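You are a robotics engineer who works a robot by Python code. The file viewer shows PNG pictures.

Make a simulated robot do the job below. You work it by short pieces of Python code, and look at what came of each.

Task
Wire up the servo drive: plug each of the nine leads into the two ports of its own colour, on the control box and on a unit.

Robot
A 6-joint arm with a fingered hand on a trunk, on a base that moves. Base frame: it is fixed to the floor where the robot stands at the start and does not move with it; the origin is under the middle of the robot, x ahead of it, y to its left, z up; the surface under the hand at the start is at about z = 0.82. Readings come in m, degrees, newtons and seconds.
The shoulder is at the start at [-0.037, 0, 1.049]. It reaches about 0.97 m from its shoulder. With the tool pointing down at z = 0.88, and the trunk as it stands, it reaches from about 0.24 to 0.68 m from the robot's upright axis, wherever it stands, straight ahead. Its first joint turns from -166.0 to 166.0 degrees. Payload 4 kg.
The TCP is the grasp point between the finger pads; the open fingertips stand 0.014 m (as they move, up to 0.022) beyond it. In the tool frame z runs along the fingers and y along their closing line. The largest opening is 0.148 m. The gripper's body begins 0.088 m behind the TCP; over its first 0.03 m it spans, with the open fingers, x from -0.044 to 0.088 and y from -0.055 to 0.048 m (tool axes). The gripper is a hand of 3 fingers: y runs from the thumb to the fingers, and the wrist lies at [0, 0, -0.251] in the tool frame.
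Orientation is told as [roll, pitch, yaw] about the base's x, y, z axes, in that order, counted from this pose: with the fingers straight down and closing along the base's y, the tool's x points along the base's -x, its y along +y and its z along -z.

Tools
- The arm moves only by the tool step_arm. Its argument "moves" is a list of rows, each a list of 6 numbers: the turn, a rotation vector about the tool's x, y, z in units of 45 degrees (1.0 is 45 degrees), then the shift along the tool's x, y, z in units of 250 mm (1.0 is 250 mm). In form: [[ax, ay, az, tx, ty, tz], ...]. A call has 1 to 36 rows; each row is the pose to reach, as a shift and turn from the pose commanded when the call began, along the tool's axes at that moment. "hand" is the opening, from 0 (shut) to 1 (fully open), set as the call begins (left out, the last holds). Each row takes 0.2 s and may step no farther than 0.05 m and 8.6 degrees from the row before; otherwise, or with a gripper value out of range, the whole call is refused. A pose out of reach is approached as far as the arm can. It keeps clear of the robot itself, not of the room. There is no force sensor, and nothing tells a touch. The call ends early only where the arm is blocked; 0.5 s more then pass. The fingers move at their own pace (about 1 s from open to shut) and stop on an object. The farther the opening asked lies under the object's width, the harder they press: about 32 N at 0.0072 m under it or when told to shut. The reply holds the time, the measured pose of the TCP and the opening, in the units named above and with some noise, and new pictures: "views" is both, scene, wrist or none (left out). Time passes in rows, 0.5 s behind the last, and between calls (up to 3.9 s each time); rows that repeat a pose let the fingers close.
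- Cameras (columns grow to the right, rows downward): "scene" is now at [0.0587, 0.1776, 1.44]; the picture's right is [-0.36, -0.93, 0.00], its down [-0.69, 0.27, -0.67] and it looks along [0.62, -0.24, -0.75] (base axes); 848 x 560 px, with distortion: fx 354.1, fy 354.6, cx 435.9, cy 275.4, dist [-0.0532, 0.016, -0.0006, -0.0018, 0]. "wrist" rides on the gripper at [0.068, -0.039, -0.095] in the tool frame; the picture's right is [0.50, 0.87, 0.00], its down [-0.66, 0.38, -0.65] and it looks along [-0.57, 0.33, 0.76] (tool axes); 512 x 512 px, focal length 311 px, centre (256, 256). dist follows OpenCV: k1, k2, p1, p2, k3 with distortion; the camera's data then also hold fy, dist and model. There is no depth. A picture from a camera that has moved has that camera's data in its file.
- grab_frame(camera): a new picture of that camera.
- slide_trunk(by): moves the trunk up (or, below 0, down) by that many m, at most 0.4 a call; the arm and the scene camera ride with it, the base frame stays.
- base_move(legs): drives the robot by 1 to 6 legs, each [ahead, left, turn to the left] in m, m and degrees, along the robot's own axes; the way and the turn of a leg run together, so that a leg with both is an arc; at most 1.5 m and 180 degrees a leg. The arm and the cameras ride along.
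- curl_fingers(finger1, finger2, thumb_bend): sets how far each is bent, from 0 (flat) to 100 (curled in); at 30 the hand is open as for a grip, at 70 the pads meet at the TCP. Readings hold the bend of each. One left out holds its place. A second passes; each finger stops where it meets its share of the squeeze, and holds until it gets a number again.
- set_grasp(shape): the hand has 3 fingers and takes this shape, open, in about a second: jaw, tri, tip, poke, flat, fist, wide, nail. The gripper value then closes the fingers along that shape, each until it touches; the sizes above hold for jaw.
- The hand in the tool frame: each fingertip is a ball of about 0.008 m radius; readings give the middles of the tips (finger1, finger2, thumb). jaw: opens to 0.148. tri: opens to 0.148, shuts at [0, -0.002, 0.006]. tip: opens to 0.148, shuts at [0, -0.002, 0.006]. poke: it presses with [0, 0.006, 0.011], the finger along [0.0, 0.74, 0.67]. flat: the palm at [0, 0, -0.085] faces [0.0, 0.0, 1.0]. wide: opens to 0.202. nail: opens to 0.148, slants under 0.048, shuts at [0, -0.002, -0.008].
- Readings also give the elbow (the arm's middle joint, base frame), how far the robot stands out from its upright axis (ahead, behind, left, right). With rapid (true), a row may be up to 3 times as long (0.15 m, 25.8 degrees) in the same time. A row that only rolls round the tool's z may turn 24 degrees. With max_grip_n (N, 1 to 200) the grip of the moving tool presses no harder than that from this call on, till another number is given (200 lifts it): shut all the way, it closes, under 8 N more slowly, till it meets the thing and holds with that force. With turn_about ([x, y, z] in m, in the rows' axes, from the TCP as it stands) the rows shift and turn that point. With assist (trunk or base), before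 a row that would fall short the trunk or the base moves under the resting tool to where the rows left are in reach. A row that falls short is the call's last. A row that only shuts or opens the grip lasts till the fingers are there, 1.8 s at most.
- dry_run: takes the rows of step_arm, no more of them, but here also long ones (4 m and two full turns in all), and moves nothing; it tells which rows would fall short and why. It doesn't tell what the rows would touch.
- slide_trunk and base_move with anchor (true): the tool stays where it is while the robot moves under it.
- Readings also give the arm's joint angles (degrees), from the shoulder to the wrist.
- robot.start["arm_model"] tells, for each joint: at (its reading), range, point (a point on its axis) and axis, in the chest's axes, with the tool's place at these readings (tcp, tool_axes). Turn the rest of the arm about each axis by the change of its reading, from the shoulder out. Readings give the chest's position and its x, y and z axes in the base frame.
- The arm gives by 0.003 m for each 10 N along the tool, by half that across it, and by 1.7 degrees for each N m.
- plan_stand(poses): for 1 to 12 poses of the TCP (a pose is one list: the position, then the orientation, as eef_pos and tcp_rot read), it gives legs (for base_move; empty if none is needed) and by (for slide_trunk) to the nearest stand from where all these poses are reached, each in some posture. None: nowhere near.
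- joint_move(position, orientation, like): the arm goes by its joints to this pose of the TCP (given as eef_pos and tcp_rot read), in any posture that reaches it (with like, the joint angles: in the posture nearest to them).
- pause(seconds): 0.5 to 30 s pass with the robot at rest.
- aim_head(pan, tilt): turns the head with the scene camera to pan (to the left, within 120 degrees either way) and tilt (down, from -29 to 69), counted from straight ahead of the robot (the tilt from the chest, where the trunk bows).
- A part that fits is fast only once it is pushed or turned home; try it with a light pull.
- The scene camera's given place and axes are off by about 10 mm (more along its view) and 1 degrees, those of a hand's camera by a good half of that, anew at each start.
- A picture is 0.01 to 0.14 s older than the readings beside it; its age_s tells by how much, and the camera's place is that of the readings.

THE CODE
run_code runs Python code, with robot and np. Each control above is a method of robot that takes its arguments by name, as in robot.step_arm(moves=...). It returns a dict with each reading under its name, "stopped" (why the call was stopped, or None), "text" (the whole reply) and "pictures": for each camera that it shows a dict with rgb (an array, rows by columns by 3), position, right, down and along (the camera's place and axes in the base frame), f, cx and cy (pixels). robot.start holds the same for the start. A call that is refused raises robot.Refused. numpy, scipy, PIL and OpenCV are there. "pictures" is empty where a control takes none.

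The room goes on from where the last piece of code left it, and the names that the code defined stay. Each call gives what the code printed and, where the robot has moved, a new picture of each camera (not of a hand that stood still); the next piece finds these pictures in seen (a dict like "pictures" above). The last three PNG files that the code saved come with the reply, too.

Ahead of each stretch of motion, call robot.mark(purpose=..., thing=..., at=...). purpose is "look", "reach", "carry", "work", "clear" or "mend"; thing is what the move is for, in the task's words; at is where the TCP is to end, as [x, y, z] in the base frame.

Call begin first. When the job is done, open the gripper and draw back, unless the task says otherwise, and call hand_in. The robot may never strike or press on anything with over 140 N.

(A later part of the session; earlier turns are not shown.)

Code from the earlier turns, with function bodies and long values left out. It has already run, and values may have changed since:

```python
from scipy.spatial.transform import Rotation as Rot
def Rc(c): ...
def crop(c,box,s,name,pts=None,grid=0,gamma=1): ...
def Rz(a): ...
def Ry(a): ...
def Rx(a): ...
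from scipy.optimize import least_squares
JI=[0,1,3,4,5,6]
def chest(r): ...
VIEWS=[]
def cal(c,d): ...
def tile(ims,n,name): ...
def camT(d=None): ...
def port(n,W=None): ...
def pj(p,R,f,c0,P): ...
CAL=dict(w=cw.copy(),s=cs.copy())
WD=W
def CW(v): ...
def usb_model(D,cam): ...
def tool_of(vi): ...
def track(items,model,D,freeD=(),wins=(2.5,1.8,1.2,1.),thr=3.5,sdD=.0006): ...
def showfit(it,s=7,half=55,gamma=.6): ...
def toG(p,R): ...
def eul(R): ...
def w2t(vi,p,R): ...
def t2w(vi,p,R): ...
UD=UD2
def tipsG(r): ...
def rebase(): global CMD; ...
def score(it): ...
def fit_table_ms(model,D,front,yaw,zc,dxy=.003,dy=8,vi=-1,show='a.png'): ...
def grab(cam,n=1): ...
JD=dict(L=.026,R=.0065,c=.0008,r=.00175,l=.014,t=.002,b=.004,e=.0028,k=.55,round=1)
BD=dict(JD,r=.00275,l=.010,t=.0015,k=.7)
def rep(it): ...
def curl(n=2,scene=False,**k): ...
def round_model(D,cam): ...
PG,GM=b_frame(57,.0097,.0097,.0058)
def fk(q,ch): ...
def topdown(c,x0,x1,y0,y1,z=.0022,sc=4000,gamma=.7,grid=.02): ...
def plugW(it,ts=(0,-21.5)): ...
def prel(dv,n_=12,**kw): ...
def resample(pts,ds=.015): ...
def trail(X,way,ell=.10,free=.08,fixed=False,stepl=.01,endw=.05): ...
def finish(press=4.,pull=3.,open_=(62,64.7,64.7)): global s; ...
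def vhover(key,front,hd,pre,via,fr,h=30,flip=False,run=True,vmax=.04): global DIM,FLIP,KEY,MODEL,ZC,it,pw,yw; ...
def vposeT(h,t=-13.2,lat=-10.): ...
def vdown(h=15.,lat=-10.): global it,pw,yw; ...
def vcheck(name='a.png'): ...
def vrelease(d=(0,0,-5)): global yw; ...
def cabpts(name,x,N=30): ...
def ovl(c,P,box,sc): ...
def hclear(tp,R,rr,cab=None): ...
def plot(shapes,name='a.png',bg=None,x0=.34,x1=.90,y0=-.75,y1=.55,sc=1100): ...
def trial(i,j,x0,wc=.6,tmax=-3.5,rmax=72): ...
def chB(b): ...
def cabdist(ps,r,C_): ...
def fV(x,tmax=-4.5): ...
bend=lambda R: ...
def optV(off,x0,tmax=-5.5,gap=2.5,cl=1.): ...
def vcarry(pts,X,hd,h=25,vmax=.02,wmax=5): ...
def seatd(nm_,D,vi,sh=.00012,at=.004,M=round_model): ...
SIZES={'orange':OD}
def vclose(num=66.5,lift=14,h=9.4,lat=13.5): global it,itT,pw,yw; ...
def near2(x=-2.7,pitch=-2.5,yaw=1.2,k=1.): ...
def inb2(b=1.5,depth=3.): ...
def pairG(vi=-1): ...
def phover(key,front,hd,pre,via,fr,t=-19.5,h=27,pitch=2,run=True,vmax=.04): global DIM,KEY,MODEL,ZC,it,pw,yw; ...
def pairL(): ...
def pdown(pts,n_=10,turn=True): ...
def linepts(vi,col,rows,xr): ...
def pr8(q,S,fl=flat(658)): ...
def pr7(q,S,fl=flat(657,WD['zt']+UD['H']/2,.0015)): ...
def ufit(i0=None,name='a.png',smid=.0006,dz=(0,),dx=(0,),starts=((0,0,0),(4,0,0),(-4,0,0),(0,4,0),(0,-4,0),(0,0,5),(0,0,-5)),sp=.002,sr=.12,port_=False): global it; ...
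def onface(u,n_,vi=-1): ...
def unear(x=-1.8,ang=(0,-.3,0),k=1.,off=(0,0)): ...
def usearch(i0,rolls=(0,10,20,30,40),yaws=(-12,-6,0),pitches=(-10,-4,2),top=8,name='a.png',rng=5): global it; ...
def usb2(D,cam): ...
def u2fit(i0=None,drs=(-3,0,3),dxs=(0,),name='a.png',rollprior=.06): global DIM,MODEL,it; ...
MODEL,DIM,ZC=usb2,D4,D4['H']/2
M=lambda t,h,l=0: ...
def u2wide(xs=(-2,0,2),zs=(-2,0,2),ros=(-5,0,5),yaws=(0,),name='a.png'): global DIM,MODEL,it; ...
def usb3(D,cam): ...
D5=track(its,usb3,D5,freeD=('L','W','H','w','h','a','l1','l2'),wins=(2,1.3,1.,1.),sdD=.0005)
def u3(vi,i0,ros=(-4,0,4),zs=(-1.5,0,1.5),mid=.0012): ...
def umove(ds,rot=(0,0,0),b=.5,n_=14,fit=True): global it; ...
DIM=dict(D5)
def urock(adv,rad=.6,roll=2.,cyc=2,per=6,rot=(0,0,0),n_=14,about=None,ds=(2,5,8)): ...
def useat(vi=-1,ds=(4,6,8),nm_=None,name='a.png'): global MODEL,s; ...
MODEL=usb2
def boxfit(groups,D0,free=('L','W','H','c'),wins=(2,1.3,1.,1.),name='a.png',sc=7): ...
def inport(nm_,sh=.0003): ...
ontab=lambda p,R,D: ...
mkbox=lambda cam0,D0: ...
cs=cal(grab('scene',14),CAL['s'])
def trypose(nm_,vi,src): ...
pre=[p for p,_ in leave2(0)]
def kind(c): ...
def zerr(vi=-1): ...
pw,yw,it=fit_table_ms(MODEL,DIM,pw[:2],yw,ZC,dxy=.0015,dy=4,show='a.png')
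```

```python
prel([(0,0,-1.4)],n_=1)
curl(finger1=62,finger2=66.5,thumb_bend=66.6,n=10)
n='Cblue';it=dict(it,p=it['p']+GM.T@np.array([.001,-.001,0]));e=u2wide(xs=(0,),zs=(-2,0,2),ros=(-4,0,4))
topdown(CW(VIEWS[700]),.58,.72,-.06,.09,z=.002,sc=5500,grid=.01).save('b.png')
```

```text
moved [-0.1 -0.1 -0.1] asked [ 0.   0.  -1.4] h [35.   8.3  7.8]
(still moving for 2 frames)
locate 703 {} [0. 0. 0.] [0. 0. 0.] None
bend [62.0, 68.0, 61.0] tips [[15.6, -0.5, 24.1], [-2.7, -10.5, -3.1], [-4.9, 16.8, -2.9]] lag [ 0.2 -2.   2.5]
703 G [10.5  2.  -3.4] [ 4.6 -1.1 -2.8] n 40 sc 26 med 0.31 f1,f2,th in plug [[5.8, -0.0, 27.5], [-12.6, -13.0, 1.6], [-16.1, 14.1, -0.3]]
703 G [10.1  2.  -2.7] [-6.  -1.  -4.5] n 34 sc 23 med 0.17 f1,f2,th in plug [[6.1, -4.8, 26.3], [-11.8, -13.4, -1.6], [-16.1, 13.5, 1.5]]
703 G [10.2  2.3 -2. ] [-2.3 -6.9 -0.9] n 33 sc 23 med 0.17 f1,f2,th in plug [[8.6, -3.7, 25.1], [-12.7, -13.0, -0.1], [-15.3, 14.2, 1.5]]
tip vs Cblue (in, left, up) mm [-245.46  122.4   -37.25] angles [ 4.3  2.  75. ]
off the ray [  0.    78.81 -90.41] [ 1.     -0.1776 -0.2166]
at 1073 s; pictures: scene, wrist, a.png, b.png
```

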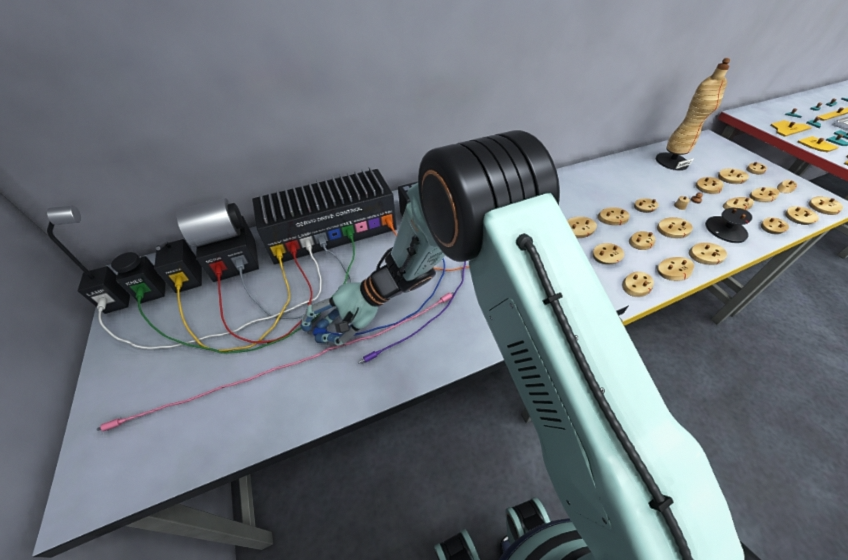

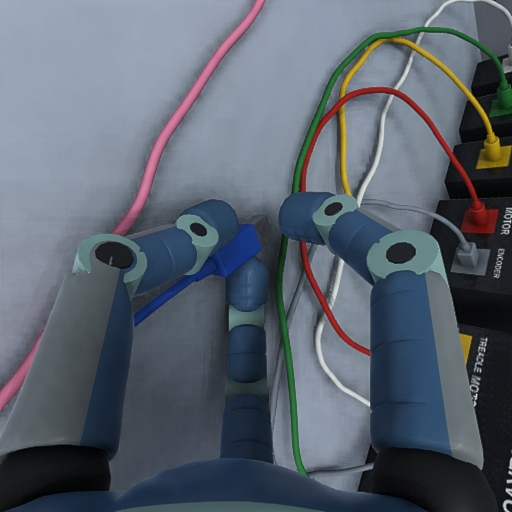

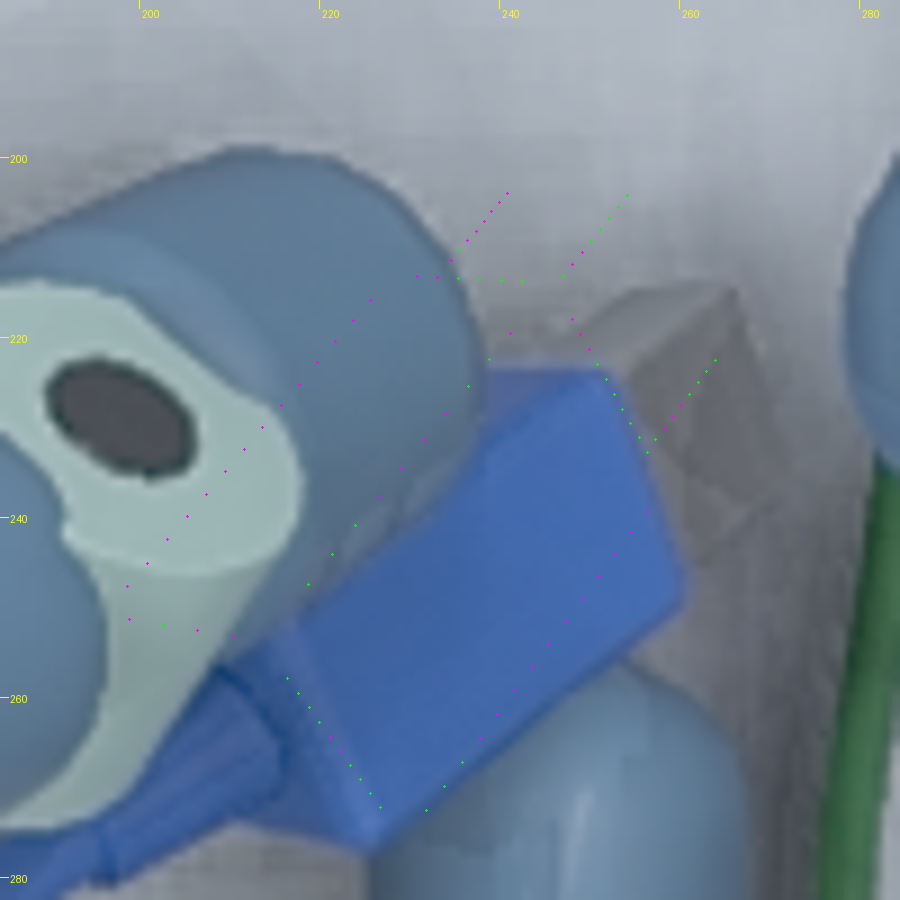

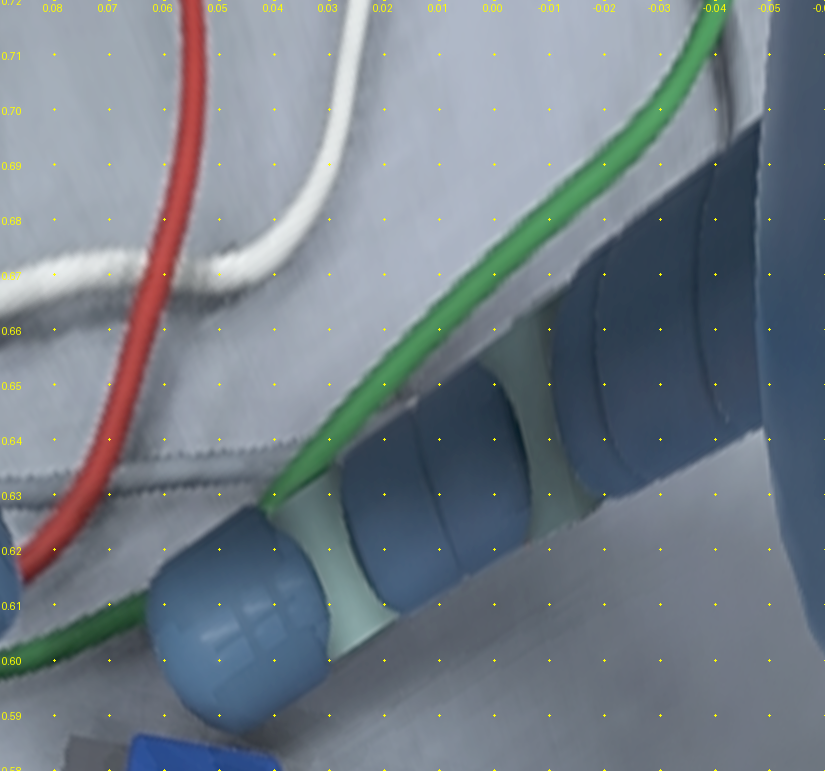

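```python
usearch(it,rolls=(-8,0,8),yaws=(-26,-20,-14),pitches=(-5,0,5),rng=6);plugW(it,(0,-25));print(VIEWS[-1]['r']['bend'],tipsG(VIEWS[-1]['r']).tolist())
cs2=cal(grab('scene',10),CAL['s']);tile([topdown(cs,.58,.72,-.06,.09,z=.002,sc=5000,grid=.01),topdown(CW(VIEWS[701]),.58,.72,-.06,.09,z=.002,sc=5000,grid=.01)],2,'b.png')
```

```text
703 G [ 5.7 -1.2  0.8] [  1.8   1.4 -17. ] n 61 sc 49 med 0.08 f1,f2,th in plug [[8.7, 4.3, 23.3], [-5.2, -11.4, -3.7], [-15.3, 14.0, -4.6]]
703 G [ 8.4 -3.6 -2.5] [  0.7  -1.3 -18.4] n 59 sc 48 med 0.12 f1,f2,th in plug [[6.4, 5.5, 26.4], [-8.4, -10.1, -0.3], [-19.1, 15.1, -0.1]]
703 G [ 8.2 -3.6 -2.7] [  0.2   3.1 -20.4] n 63 sc 46 med 0.18 f1,f2,th in plug [[4.4, 5.6, 27.1], [-7.8, -10.2, -0.8], [-19.4, 14.6, -1.3]]
703 G [ 7.9 -3.2 -1.9] [  0.2  -0.8 -18.2] n 57 sc 46 med 0.16 f1,f2,th in plug [[6.8, 5.0, 25.9], [-7.8, -10.3, -1.1], [-18.4, 15.0, -0.8]]
axis [[573.9, 56.3, 12.7], [562.8, 34.0, 14.6]] [ 0.9  4.3 63.4] tips h [35.5  9.2  9.6]
[62.0, 68.0, 61.0] [[15.6, -0.5, 24.1], [-2.7, -10.5, -3.1], [-4.9, 16.8, -2.9]]
at 1073 s; pictures: a.png, b.png
```

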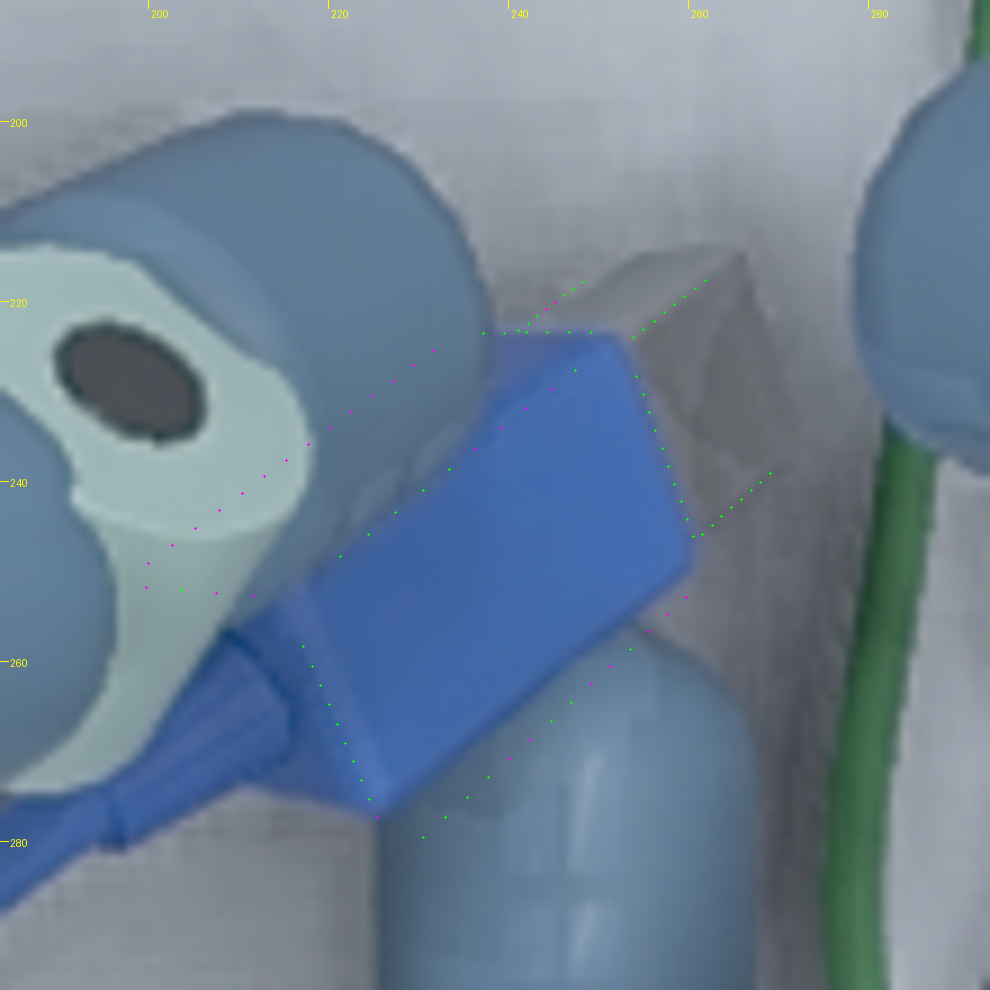

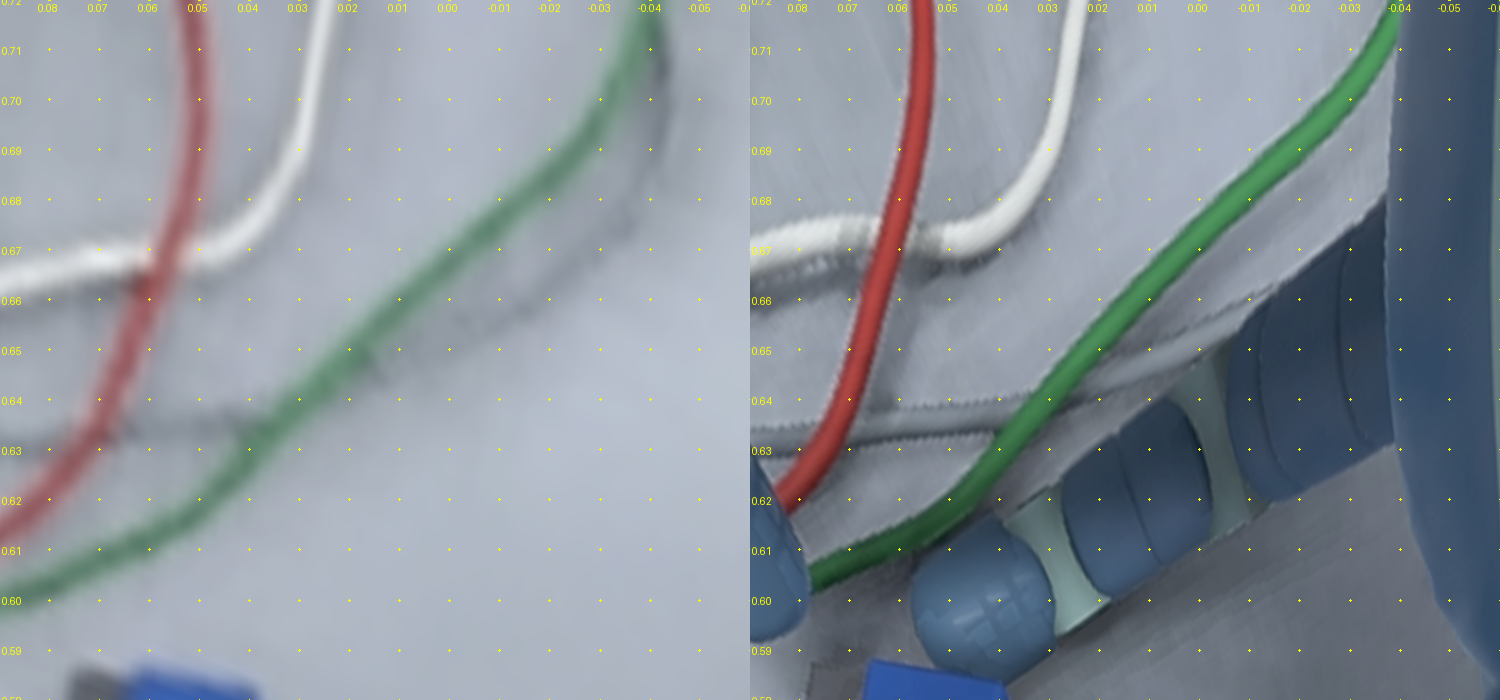

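```python
import inspect
cs=cal(grab('scene',14),CAL['s']);topdown(cs,.44,.80,-.20,.16,z=.003,sc=2600).save('a.png')
from PIL import Image
Image.fromarray(np.uint8(np.clip(255*(VIEWS[-1]['w']['rgb']/255.)**.7,0,255))).resize((1024,1024),Image.LANCZOS).save('b.png')
r=VIEWS[-1]['r'];print({k:r[k] for k in r if k not in('text','pictures')})
```

```text
{'stopped': None, 'clock': 1071.6, 'eef_pos': [0.5716, 0.0493, 0.8387], 'tcp_rot': [34.3, 44.4, -55.2], 'finger_gap': 0.0219, 'shape': 'fingers', 'bend': [62.0, 68.0, 61.0], 'fingertips': [[0.0204, 0.0124, 0.0057], [-0.013, 0.0046, 0.0052], [-0.0002, -0.0195, 0.0033]], 'joint angles': [-5.2, 47.7, 0.0, 95.2, -97.9, -51.3, 95.8], 'elbow': [0.3398, -0.1705, 1.2731], 'trunk travel left (down, up)': [-0.25, 0.067], 'robot x, y, heading': [0.0409, -0.1997, -0.4], 'stands out': [0.577, 0.293, 0.356, 0.26], 'chest position': [-0.0209, -0.1979, 1.1027], 'chest axes': [[0.988, -0.0026, -0.1541], [0.0026, 1.0, 0.0001], [0.1541, -0.0005, 0.9881]], 'head pan, tilt': [-21.4, 48.2]}
at 1073 s; pictures: a.png, b.png
```

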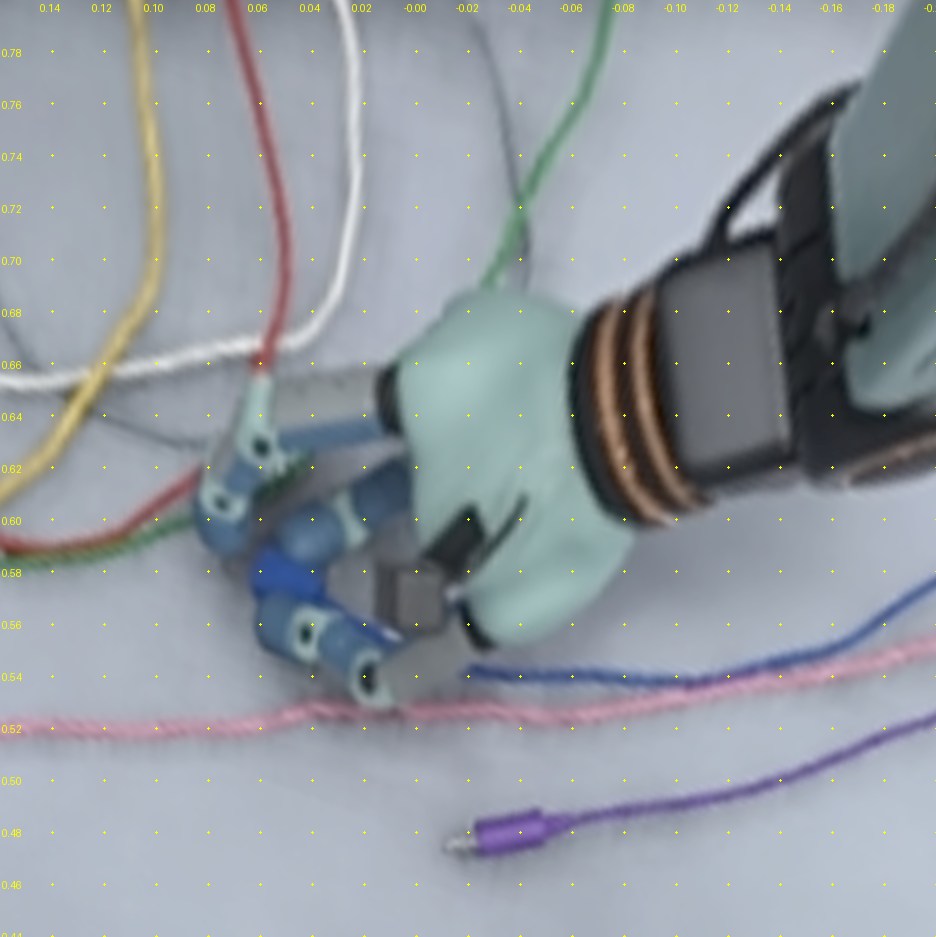

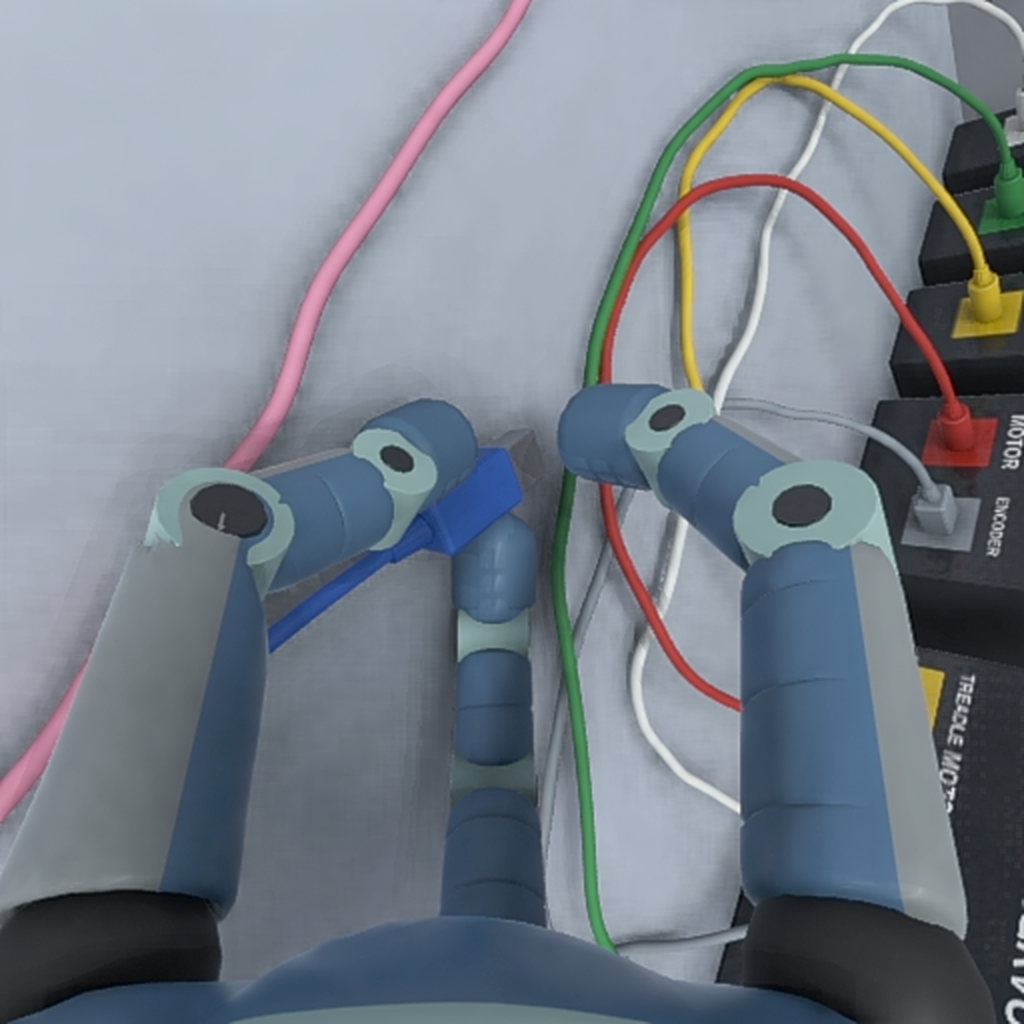

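```python
r=robot.grab_frame(camera='wrist');print({k:r[k] for k in r if k not in('pictures',)})
c=grab('wrist',12);crop(c,(170,170,330,330),6,None,gamma=.6,grid=20).save('a.png')
```

```text
{'stopped': None, 'text': 'taken', 'taken': ''}
at 1073 s; pictures: a.png
```

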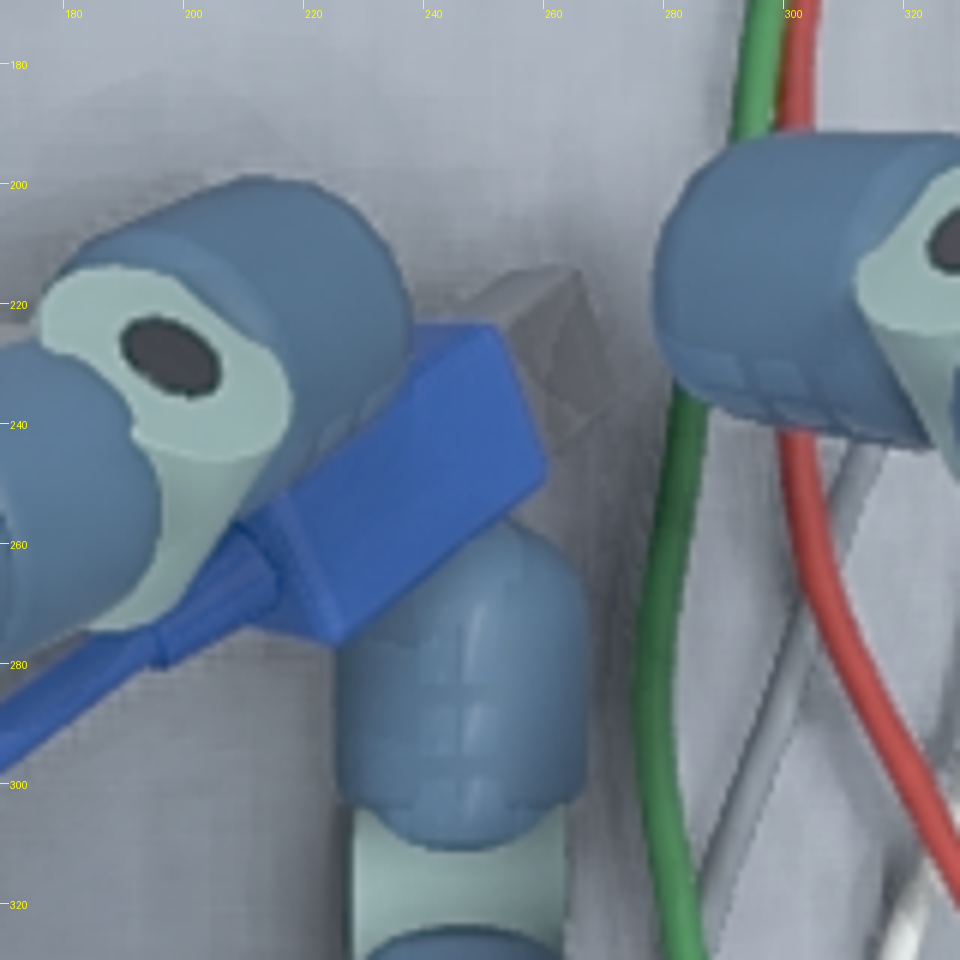

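```python
topdown(cs,.42,.90,-.62,.14,z=.003,sc=1500,grid=.04).save('a.png');print(port('Ublue'),port('Cblue'),port('Cgrey'),port('Cgreen'),port('Corange'));topdown(CW(VIEWS[-1]),.52,.74,-.08,.16,z=.004,sc=4000,grid=.01).save('b.png')
Image.fromarray(cs['rgb']).resize((1696,1120),Image.LANCZOS).save('c.png')
```

```text
[ 0.8363 -0.2778  0.8661] [ 0.8251 -0.0377  0.8661] [ 0.8234 -0.0026  0.8661] [ 0.8267 -0.0727  0.8661] [ 0.8316 -0.1779  0.8661]
at 1073 s; pictures: a.png, b.png, c.png
```

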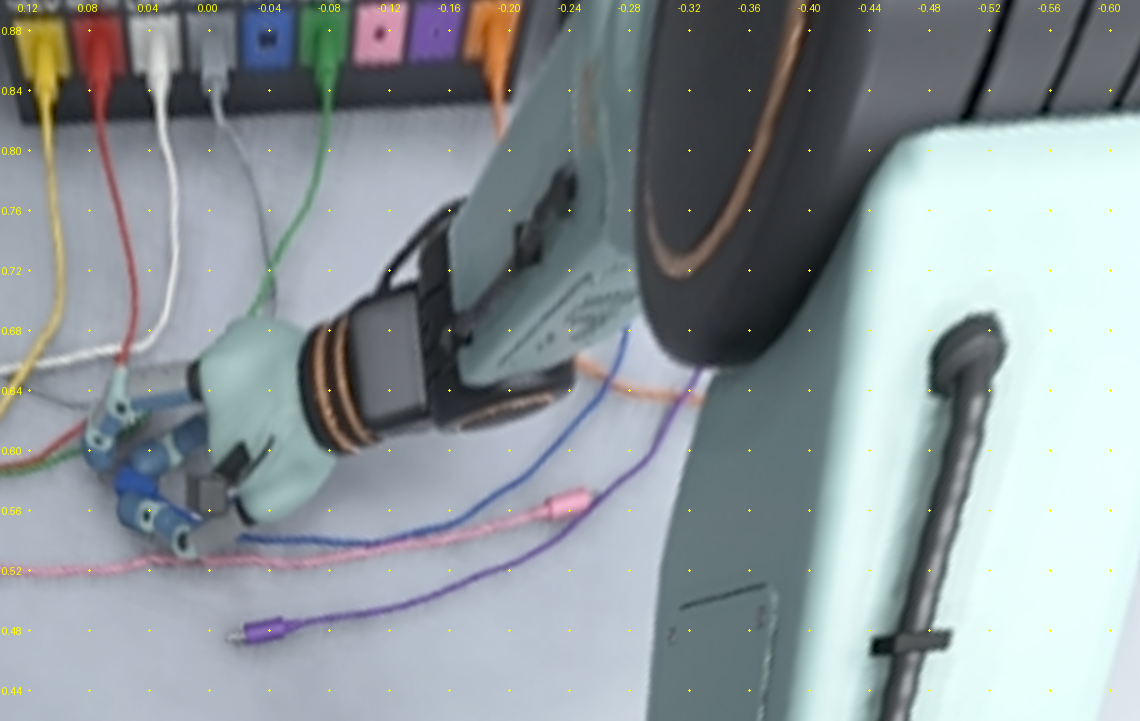

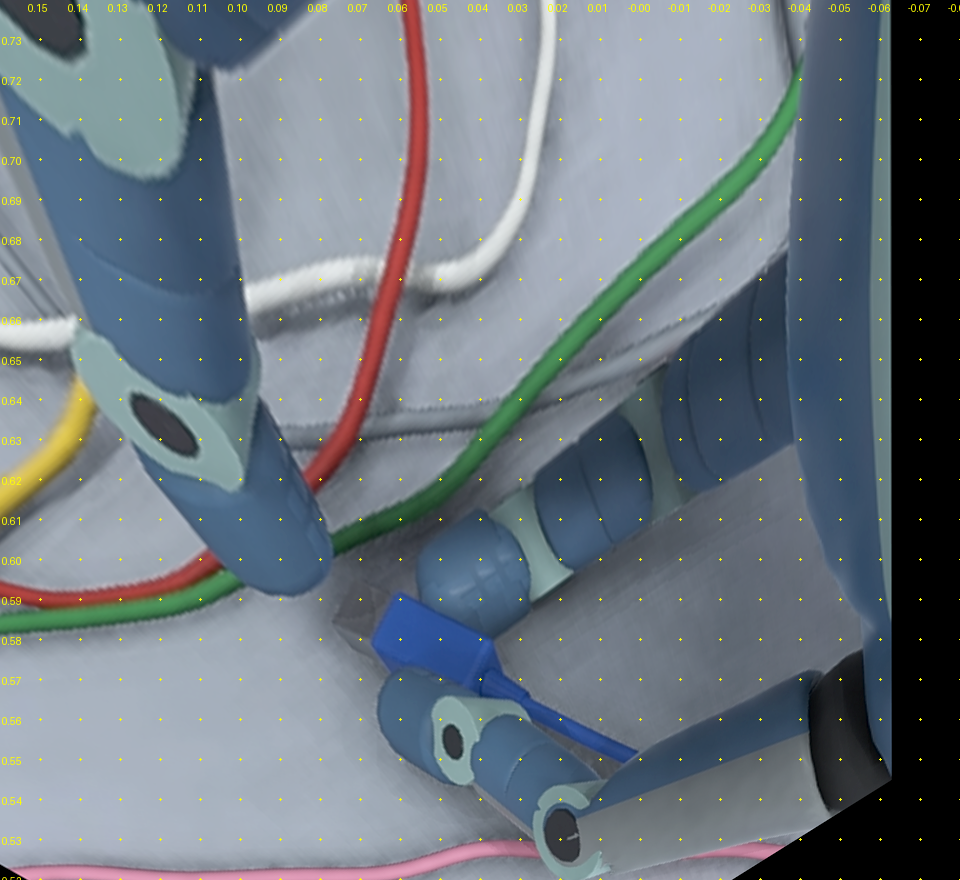

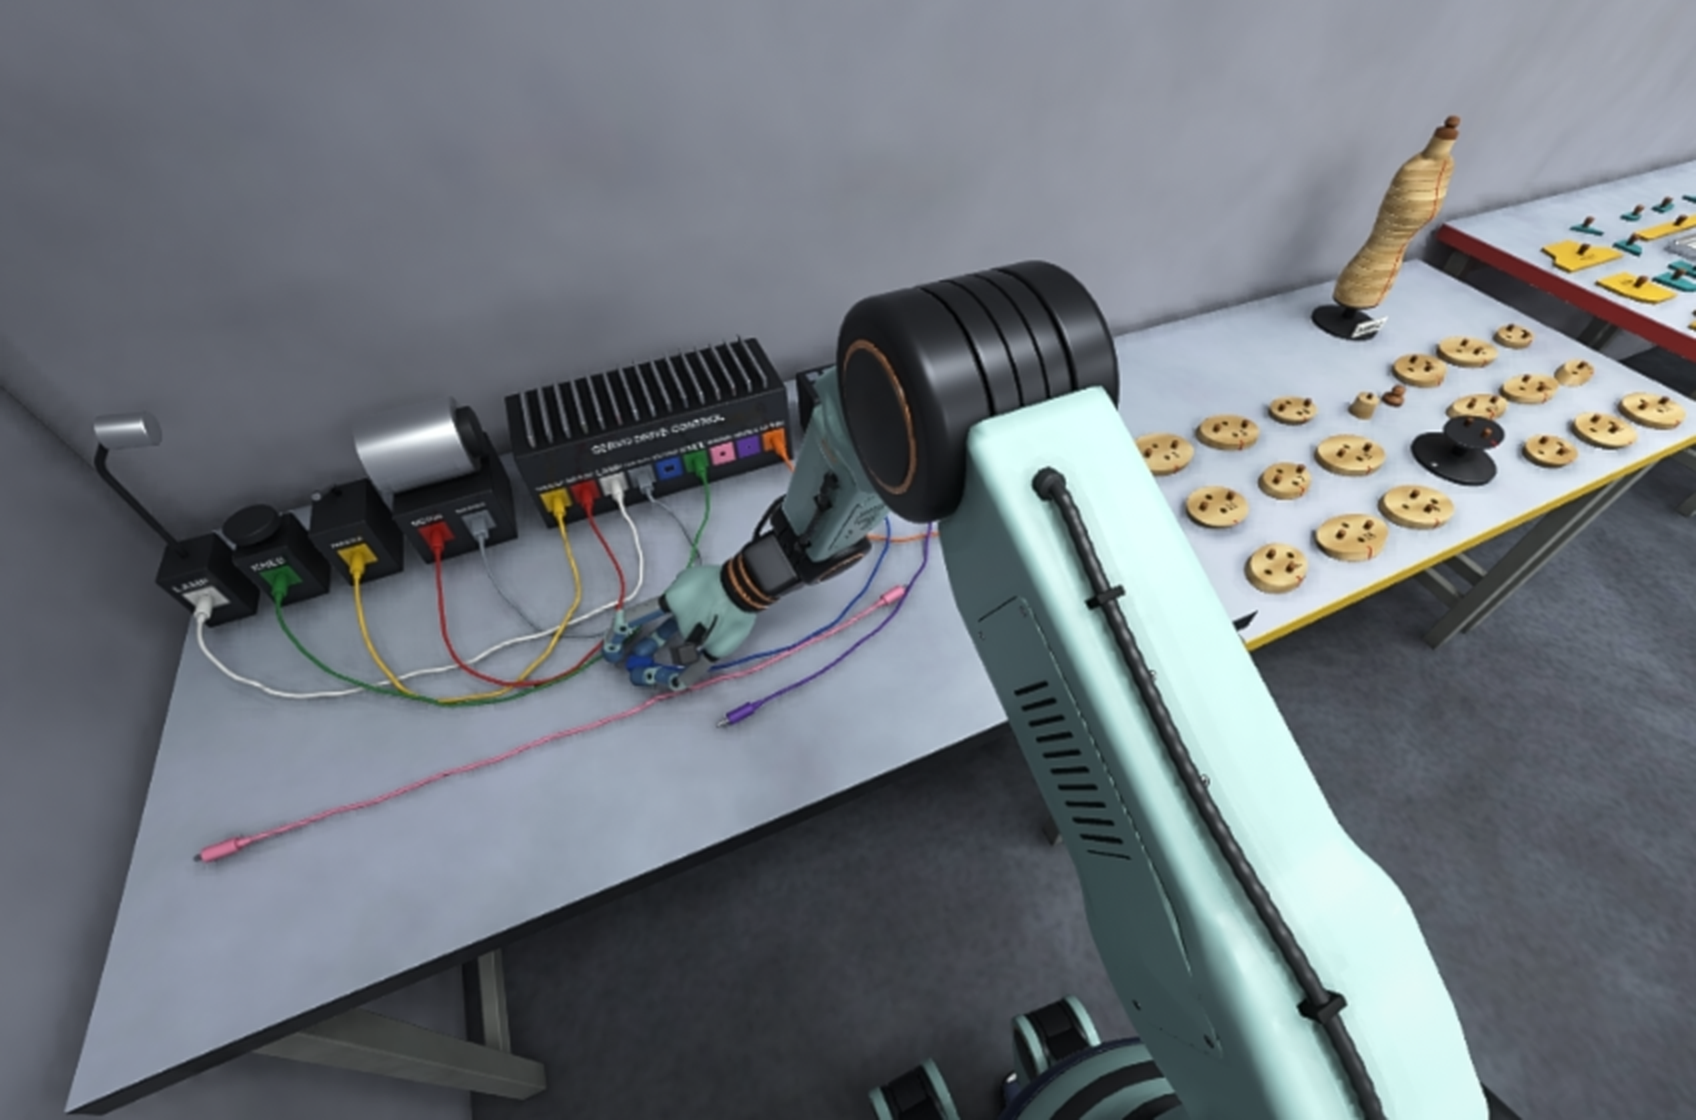

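```python
pts=np.array([(.576,.050),(.566,.028),(.552,.002),(.542,-.03),(.539,-.07),(.538,-.11),(.551,-.16),(.583,-.21),(.615,-.245),(.645,-.266),(.68,-.276),(.74,-.282),(.80,-.280)])
X=resample(pts);o=trail(X,[(.61,.047),(.640,.040)],ell=.11,free=.05,fixed=True);print([round(a,1) for a,_ in o]);plot([X]+[x for _,x in o],'b.png',bg=cs,x0=.42,x1=.90,y0=-.45,y1=.14,sc=1600)
vi=len(VIEWS)-1
B=[]
for ya in (-22,-18,-14):
  for ro in (-4,0,4):
    R=GM.T@Rz(ya)@Ry(-3)@Rx(ro);p=PG+GM.T@np.array([8,-3.5,-2.5])/1000
    pr=lambda q,S,p=p,R=R:np.r_[(q-p)/.003,Rot.from_matrix(R.T@S).as_rotvec()/.1]
    i=dict(vi=vi,p=p,R=R,prior=pr);track([i],usb3,D5,wins=(3,2,1.3,1));i['sc']=score(i);B.append(i)
B.sort(key=lambda b:-b['sc'])
for b in B[:4]: rep(b)
it=B[0];MODEL=usb3;showfit(it,s=9,half=55,gamma=.55).save('a.png');p,Q=t2w(vi,it['p'],it['R']);print(p-[0,0,WD['zt']],eul(Q))
```

```text
[np.float64(57.3), np.float64(49.3)]
703 G [ 9.  -4.4 -4.1] [  0.9  -3.6 -18.3] n 63 sc 51 med 0.15 f1,f2,th in plug [[6.7, 6.2, 27.7], [-9.2, -9.4, 1.7], [-19.8, 15.8, 2.2]]
703 G [ 9.  -4.4 -4.1] [  1.2  -3.5 -18.3] n 63 sc 50 med 0.15 f1,f2,th in plug [[6.7, 6.4, 27.7], [-9.1, -9.4, 1.7], [-19.8, 15.8, 2.1]]
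703 G [ 8.8 -4.2 -3.8] [  0.8  -3.3 -18.5] n 63 sc 50 med 0.14 f1,f2,th in plug [[6.9, 6.0, 27.5], [-8.8, -9.6, 1.3], [-19.6, 15.6, 1.8]]
703 G [ 9.  -4.4 -4.1] [  1.1  -3.6 -18.3] n 63 sc 50 med 0.16 f1,f2,th in plug [[6.7, 6.3, 27.7], [-9.2, -9.4, 1.7], [-19.8, 15.8, 2.1]]
[0.5776 0.0588 0.0076] [-0.2 -0.7 62.2]
at 1073 s; pictures: b.png, a.png
```

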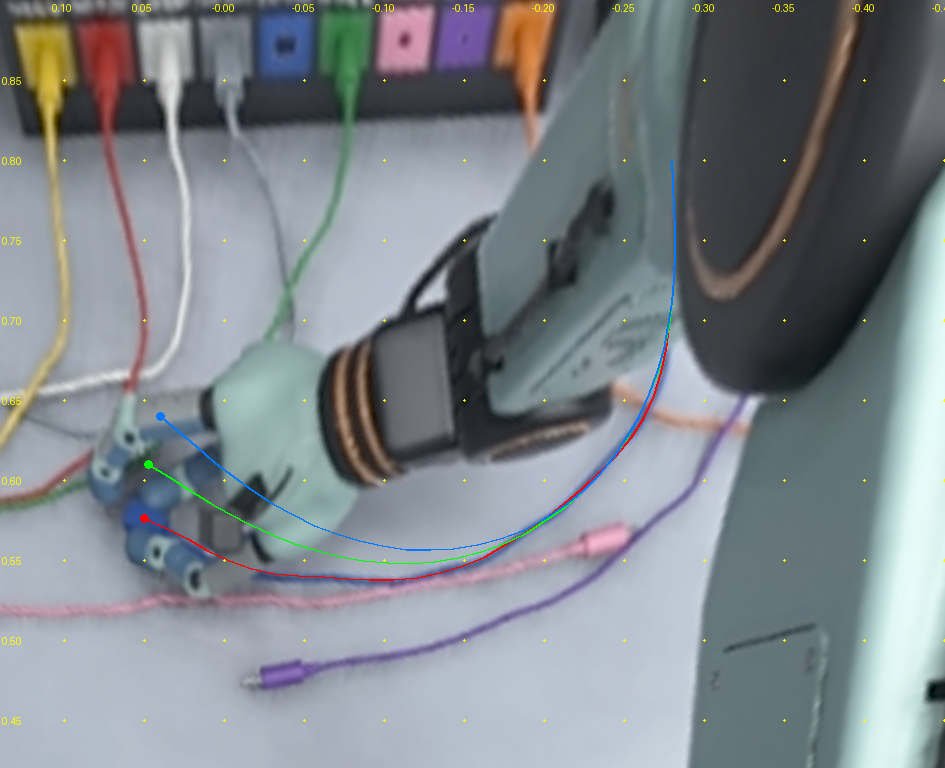

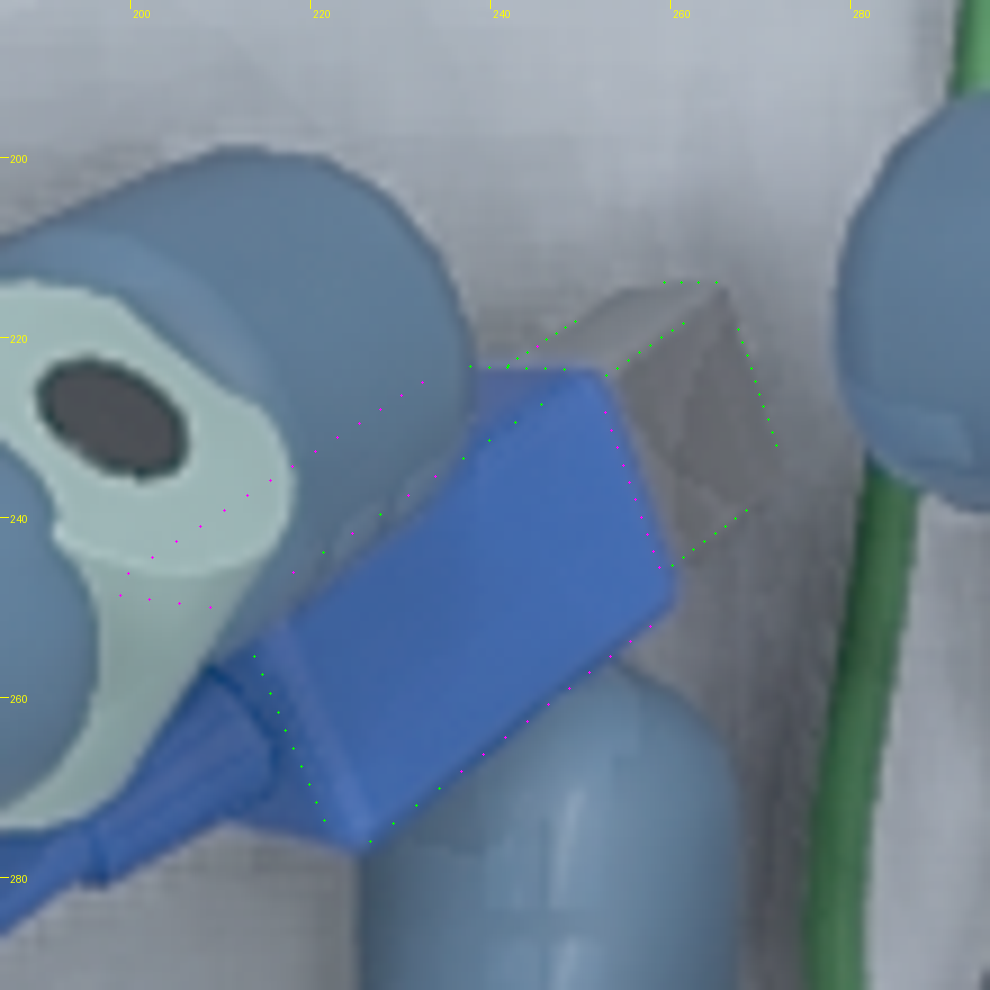

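```python
yw=62.;rebase();robot.mark(purpose='carry',thing='blue lead plug',at=[.640,.040,.845])
prel([(0,0,3),(1,-1,9),(3,-3,16)],n_=10);r=VIEWS[-1]['r'];print(r['bend'],r['fingertips'])
def ufit(i0,name='a.png',yaws=(-4,0,4),pits=(-5,0,5),ros=(-4,4),sp=.003,nshow=3,world=False):
    global it
    vi=len(VIEWS)-1;B=[];p0,R0=w2t(vi,*t2w(i0['vi'],i0['p'],i0['R'])) if world else (i0['p'],i0['R'])
    for ya in yaws:
      for pt in pits:
        for ro in ros:
            R=R0@Rz(ya)@Ry(pt)@Rx(ro);p=p0+(R[:,0]-R0[:,0])*.014
            pr=lambda q,S,p=p,R=R:np.r_[(q-p)/sp,Rot.from_matrix(R.T@S).as_rotvec()/.15]
            i=dict(vi=vi,p=p,R=R,prior=pr);track([i],MODEL,DIM,wins=(3,2,1.3,1));i['sc']=score(i);B.append(i)
    B.sort(key=lambda b:-b['sc'])
    for b in B[:nshow]: rep(b)
    it=B[0];showfit(it,s=9,half=55,gamma=.55).save(name);p,Q=t2w(vi,it['p'],it['R']);print('world',(p-[0,0,WD['zt']]).round(4),eul(Q))
ufit(it)
```

```text
moved [ 4.1 -1.5 15.3] asked [ 3 -3 16] h [50.7 20.  23.1]
[62.0, 65.0, 67.0] [[0.0204, 0.0124, 0.0057], [-0.0174, 0.004, 0.0072], [-0.0001, -0.0174, 0.0078]]
704 G [ 9.8 -5.9 -8.3] [ -2.6   3.4 -21.1] n 48 sc 32 med 0.22 f1,f2,th in plug [[1.5, 5.6, 32.8], [-10.0, -10.6, -0.5], [-17.3, 15.6, 3.6]]
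704 G [ 7.5 -2.1 -4.2] [-11.5   3.9 -13.4] n 50 sc 32 med 0.35 f1,f2,th in plug [[5.5, -2.4, 28.8], [-7.9, -11.3, -6.4], [-11.7, 14.6, 2.0]]
704 G [10.  -6.  -8.4] [ -3.2   3.2 -20.7] n 47 sc 32 med 0.2 f1,f2,th in plug [[1.5, 5.3, 33.0], [-10.2, -10.5, -0.5], [-17.4, 15.7, 3.9]]
world [0.5824 0.062  0.0187] [-3.7  6.3 59.4]
at 1074 s; pictures: scene, wrist, a.png
```

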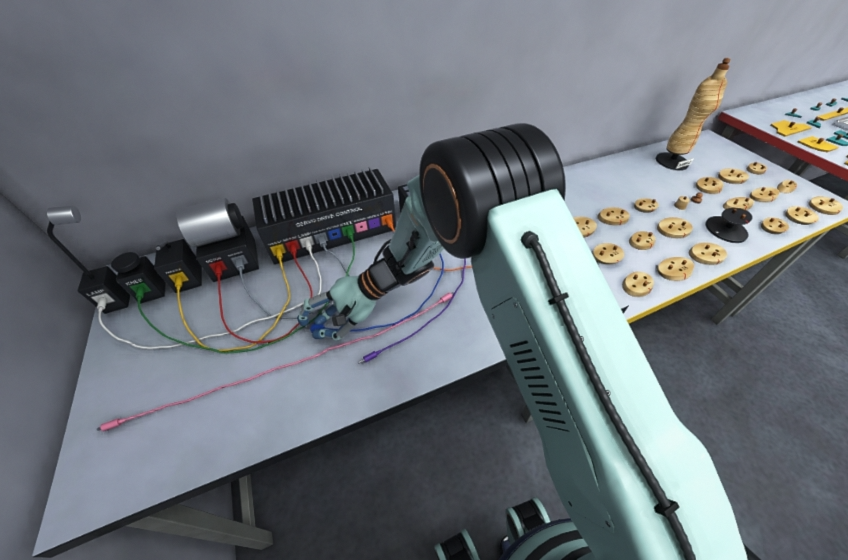

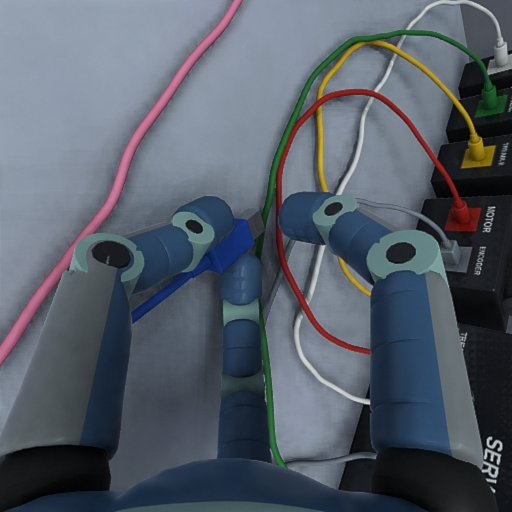

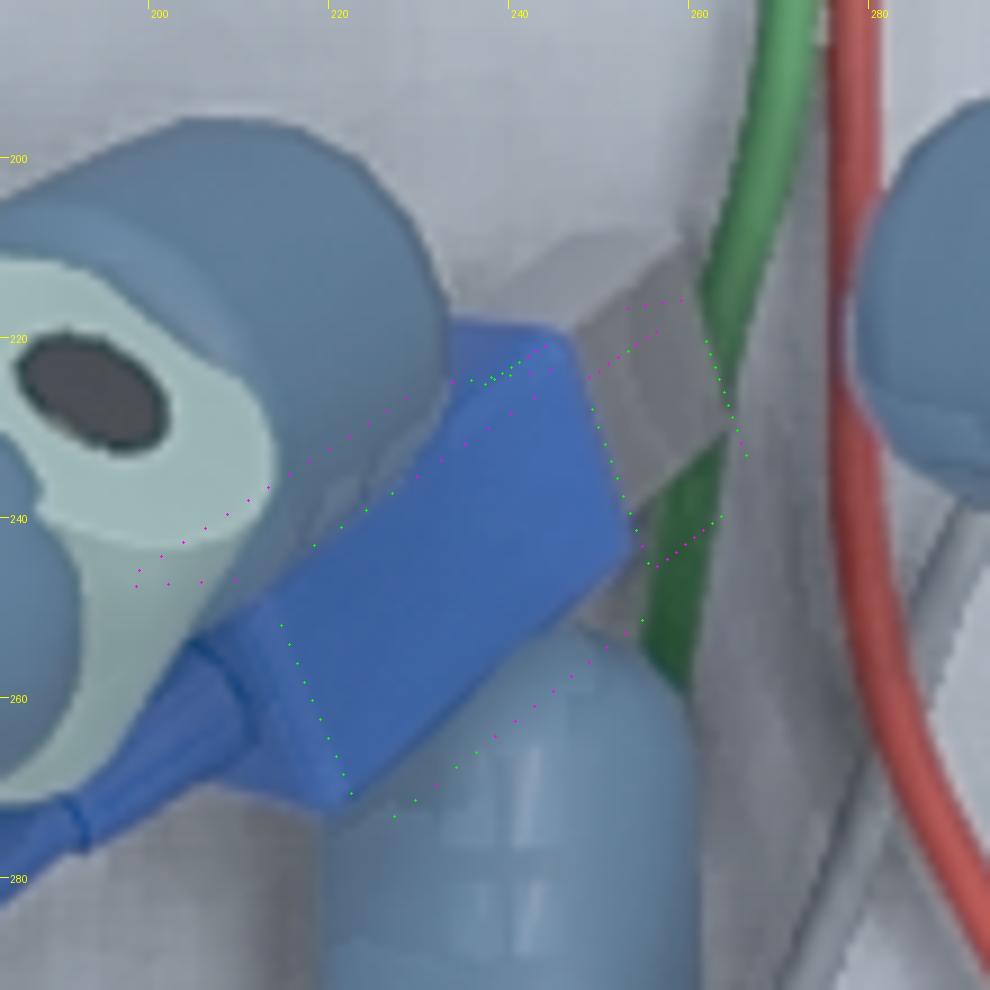

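```python
def upnp(C,i0,name='a.png',sz=.002):
    """C: list of (plug xyz mm, pixel)"""
    global it
    vi=len(VIEWS)-1;ct=camT();o=ct['position'];RC=Rc(ct);Pm=np.array([c[0] for c in C],float)/1000;U=np.array([c[1] for c in C],float)
    def f(x):
        R=i0['R']@Rot.from_rotvec(x[3:]).as_matrix();return np.r_[(pj(o,RC,ct['f'],256.,i0['p']+x[:3]+Pm@R.T)-U).ravel()/.6,x[:3]/.004,x[3:]/.15]
    s=least_squares(f,np.zeros(6),x_scale=.001);p=i0['p']+s.x[:3];R=i0['R']@Rot.from_rotvec(s.x[3:]).as_matrix();print('pnp',(s.fun[:-6]*.6).round(1),(toG(p,R)[0]*1000).round(1),eul(toG(p,R)[1]))
    i=dict(vi=vi,p=p,R=R,prior=lambda q,S:np.r_[(q-p)/sz,Rot.from_matrix(R.T@S).as_rotvec()/.08]);track([i],MODEL,DIM,wins=(1.6,1.2,1));it=i;rep(i)
    showfit(it,s=9,half=55,gamma=.55).save(name);p,Q=t2w(vi,it['p'],it['R']);print('world',(p-[0,0,WD['zt']]).round(4),eul(Q))
i0=dict(p=PG+GM.T@np.array([8,-2,-3])/1000,R=GM.T@Rz(-16)@Ry(-4))
upnp([((0,7.2,5.8),(246.3,220)),((0,-7.2,5.8),(253.5,243)),((-25,-7.2,5.8),(220.5,273)),((-25,7.2,5.8),(213,248.5)),((12.2,6,2.3),(259,209))],i0)
print(D5)
```

```text
pnp [ 1.5 -0.2  0.1  0.7  0.2  0.  -0.7 -0.  -1.  -0.5] [ 14.5  -5.2 -12.4] [ 13.5  -2.1 -14.2]
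704 G [ 13.2  -4.5 -11.1] [  5.9   1.4 -15.4] n 70 sc 54 med 0.18 f1,f2,th in plug [[0.4, 8.1, 34.6], [-13.9, -11.5, 4.2], [-18.5, 15.7, 4.6]]
world [0.5815 0.0654 0.0157] [ 5.1  4.5 65.1]
{'L': np.float64(0.024687089622304353), 'W': np.float64(0.014003973518470852), 'H': np.float64(0.011274605219490372), 'l': 0.0122, 'w': np.float64(0.01130974938897197), 'h': np.float64(0.008610129336407478), 'a': np.float64(9.209031460785676e-05), 'b': 0.0, 'l1': np.float64(0.011866914360133547), 'l2': np.float64(0.013244122370663481)}
at 1074 s; pictures: a.png
```

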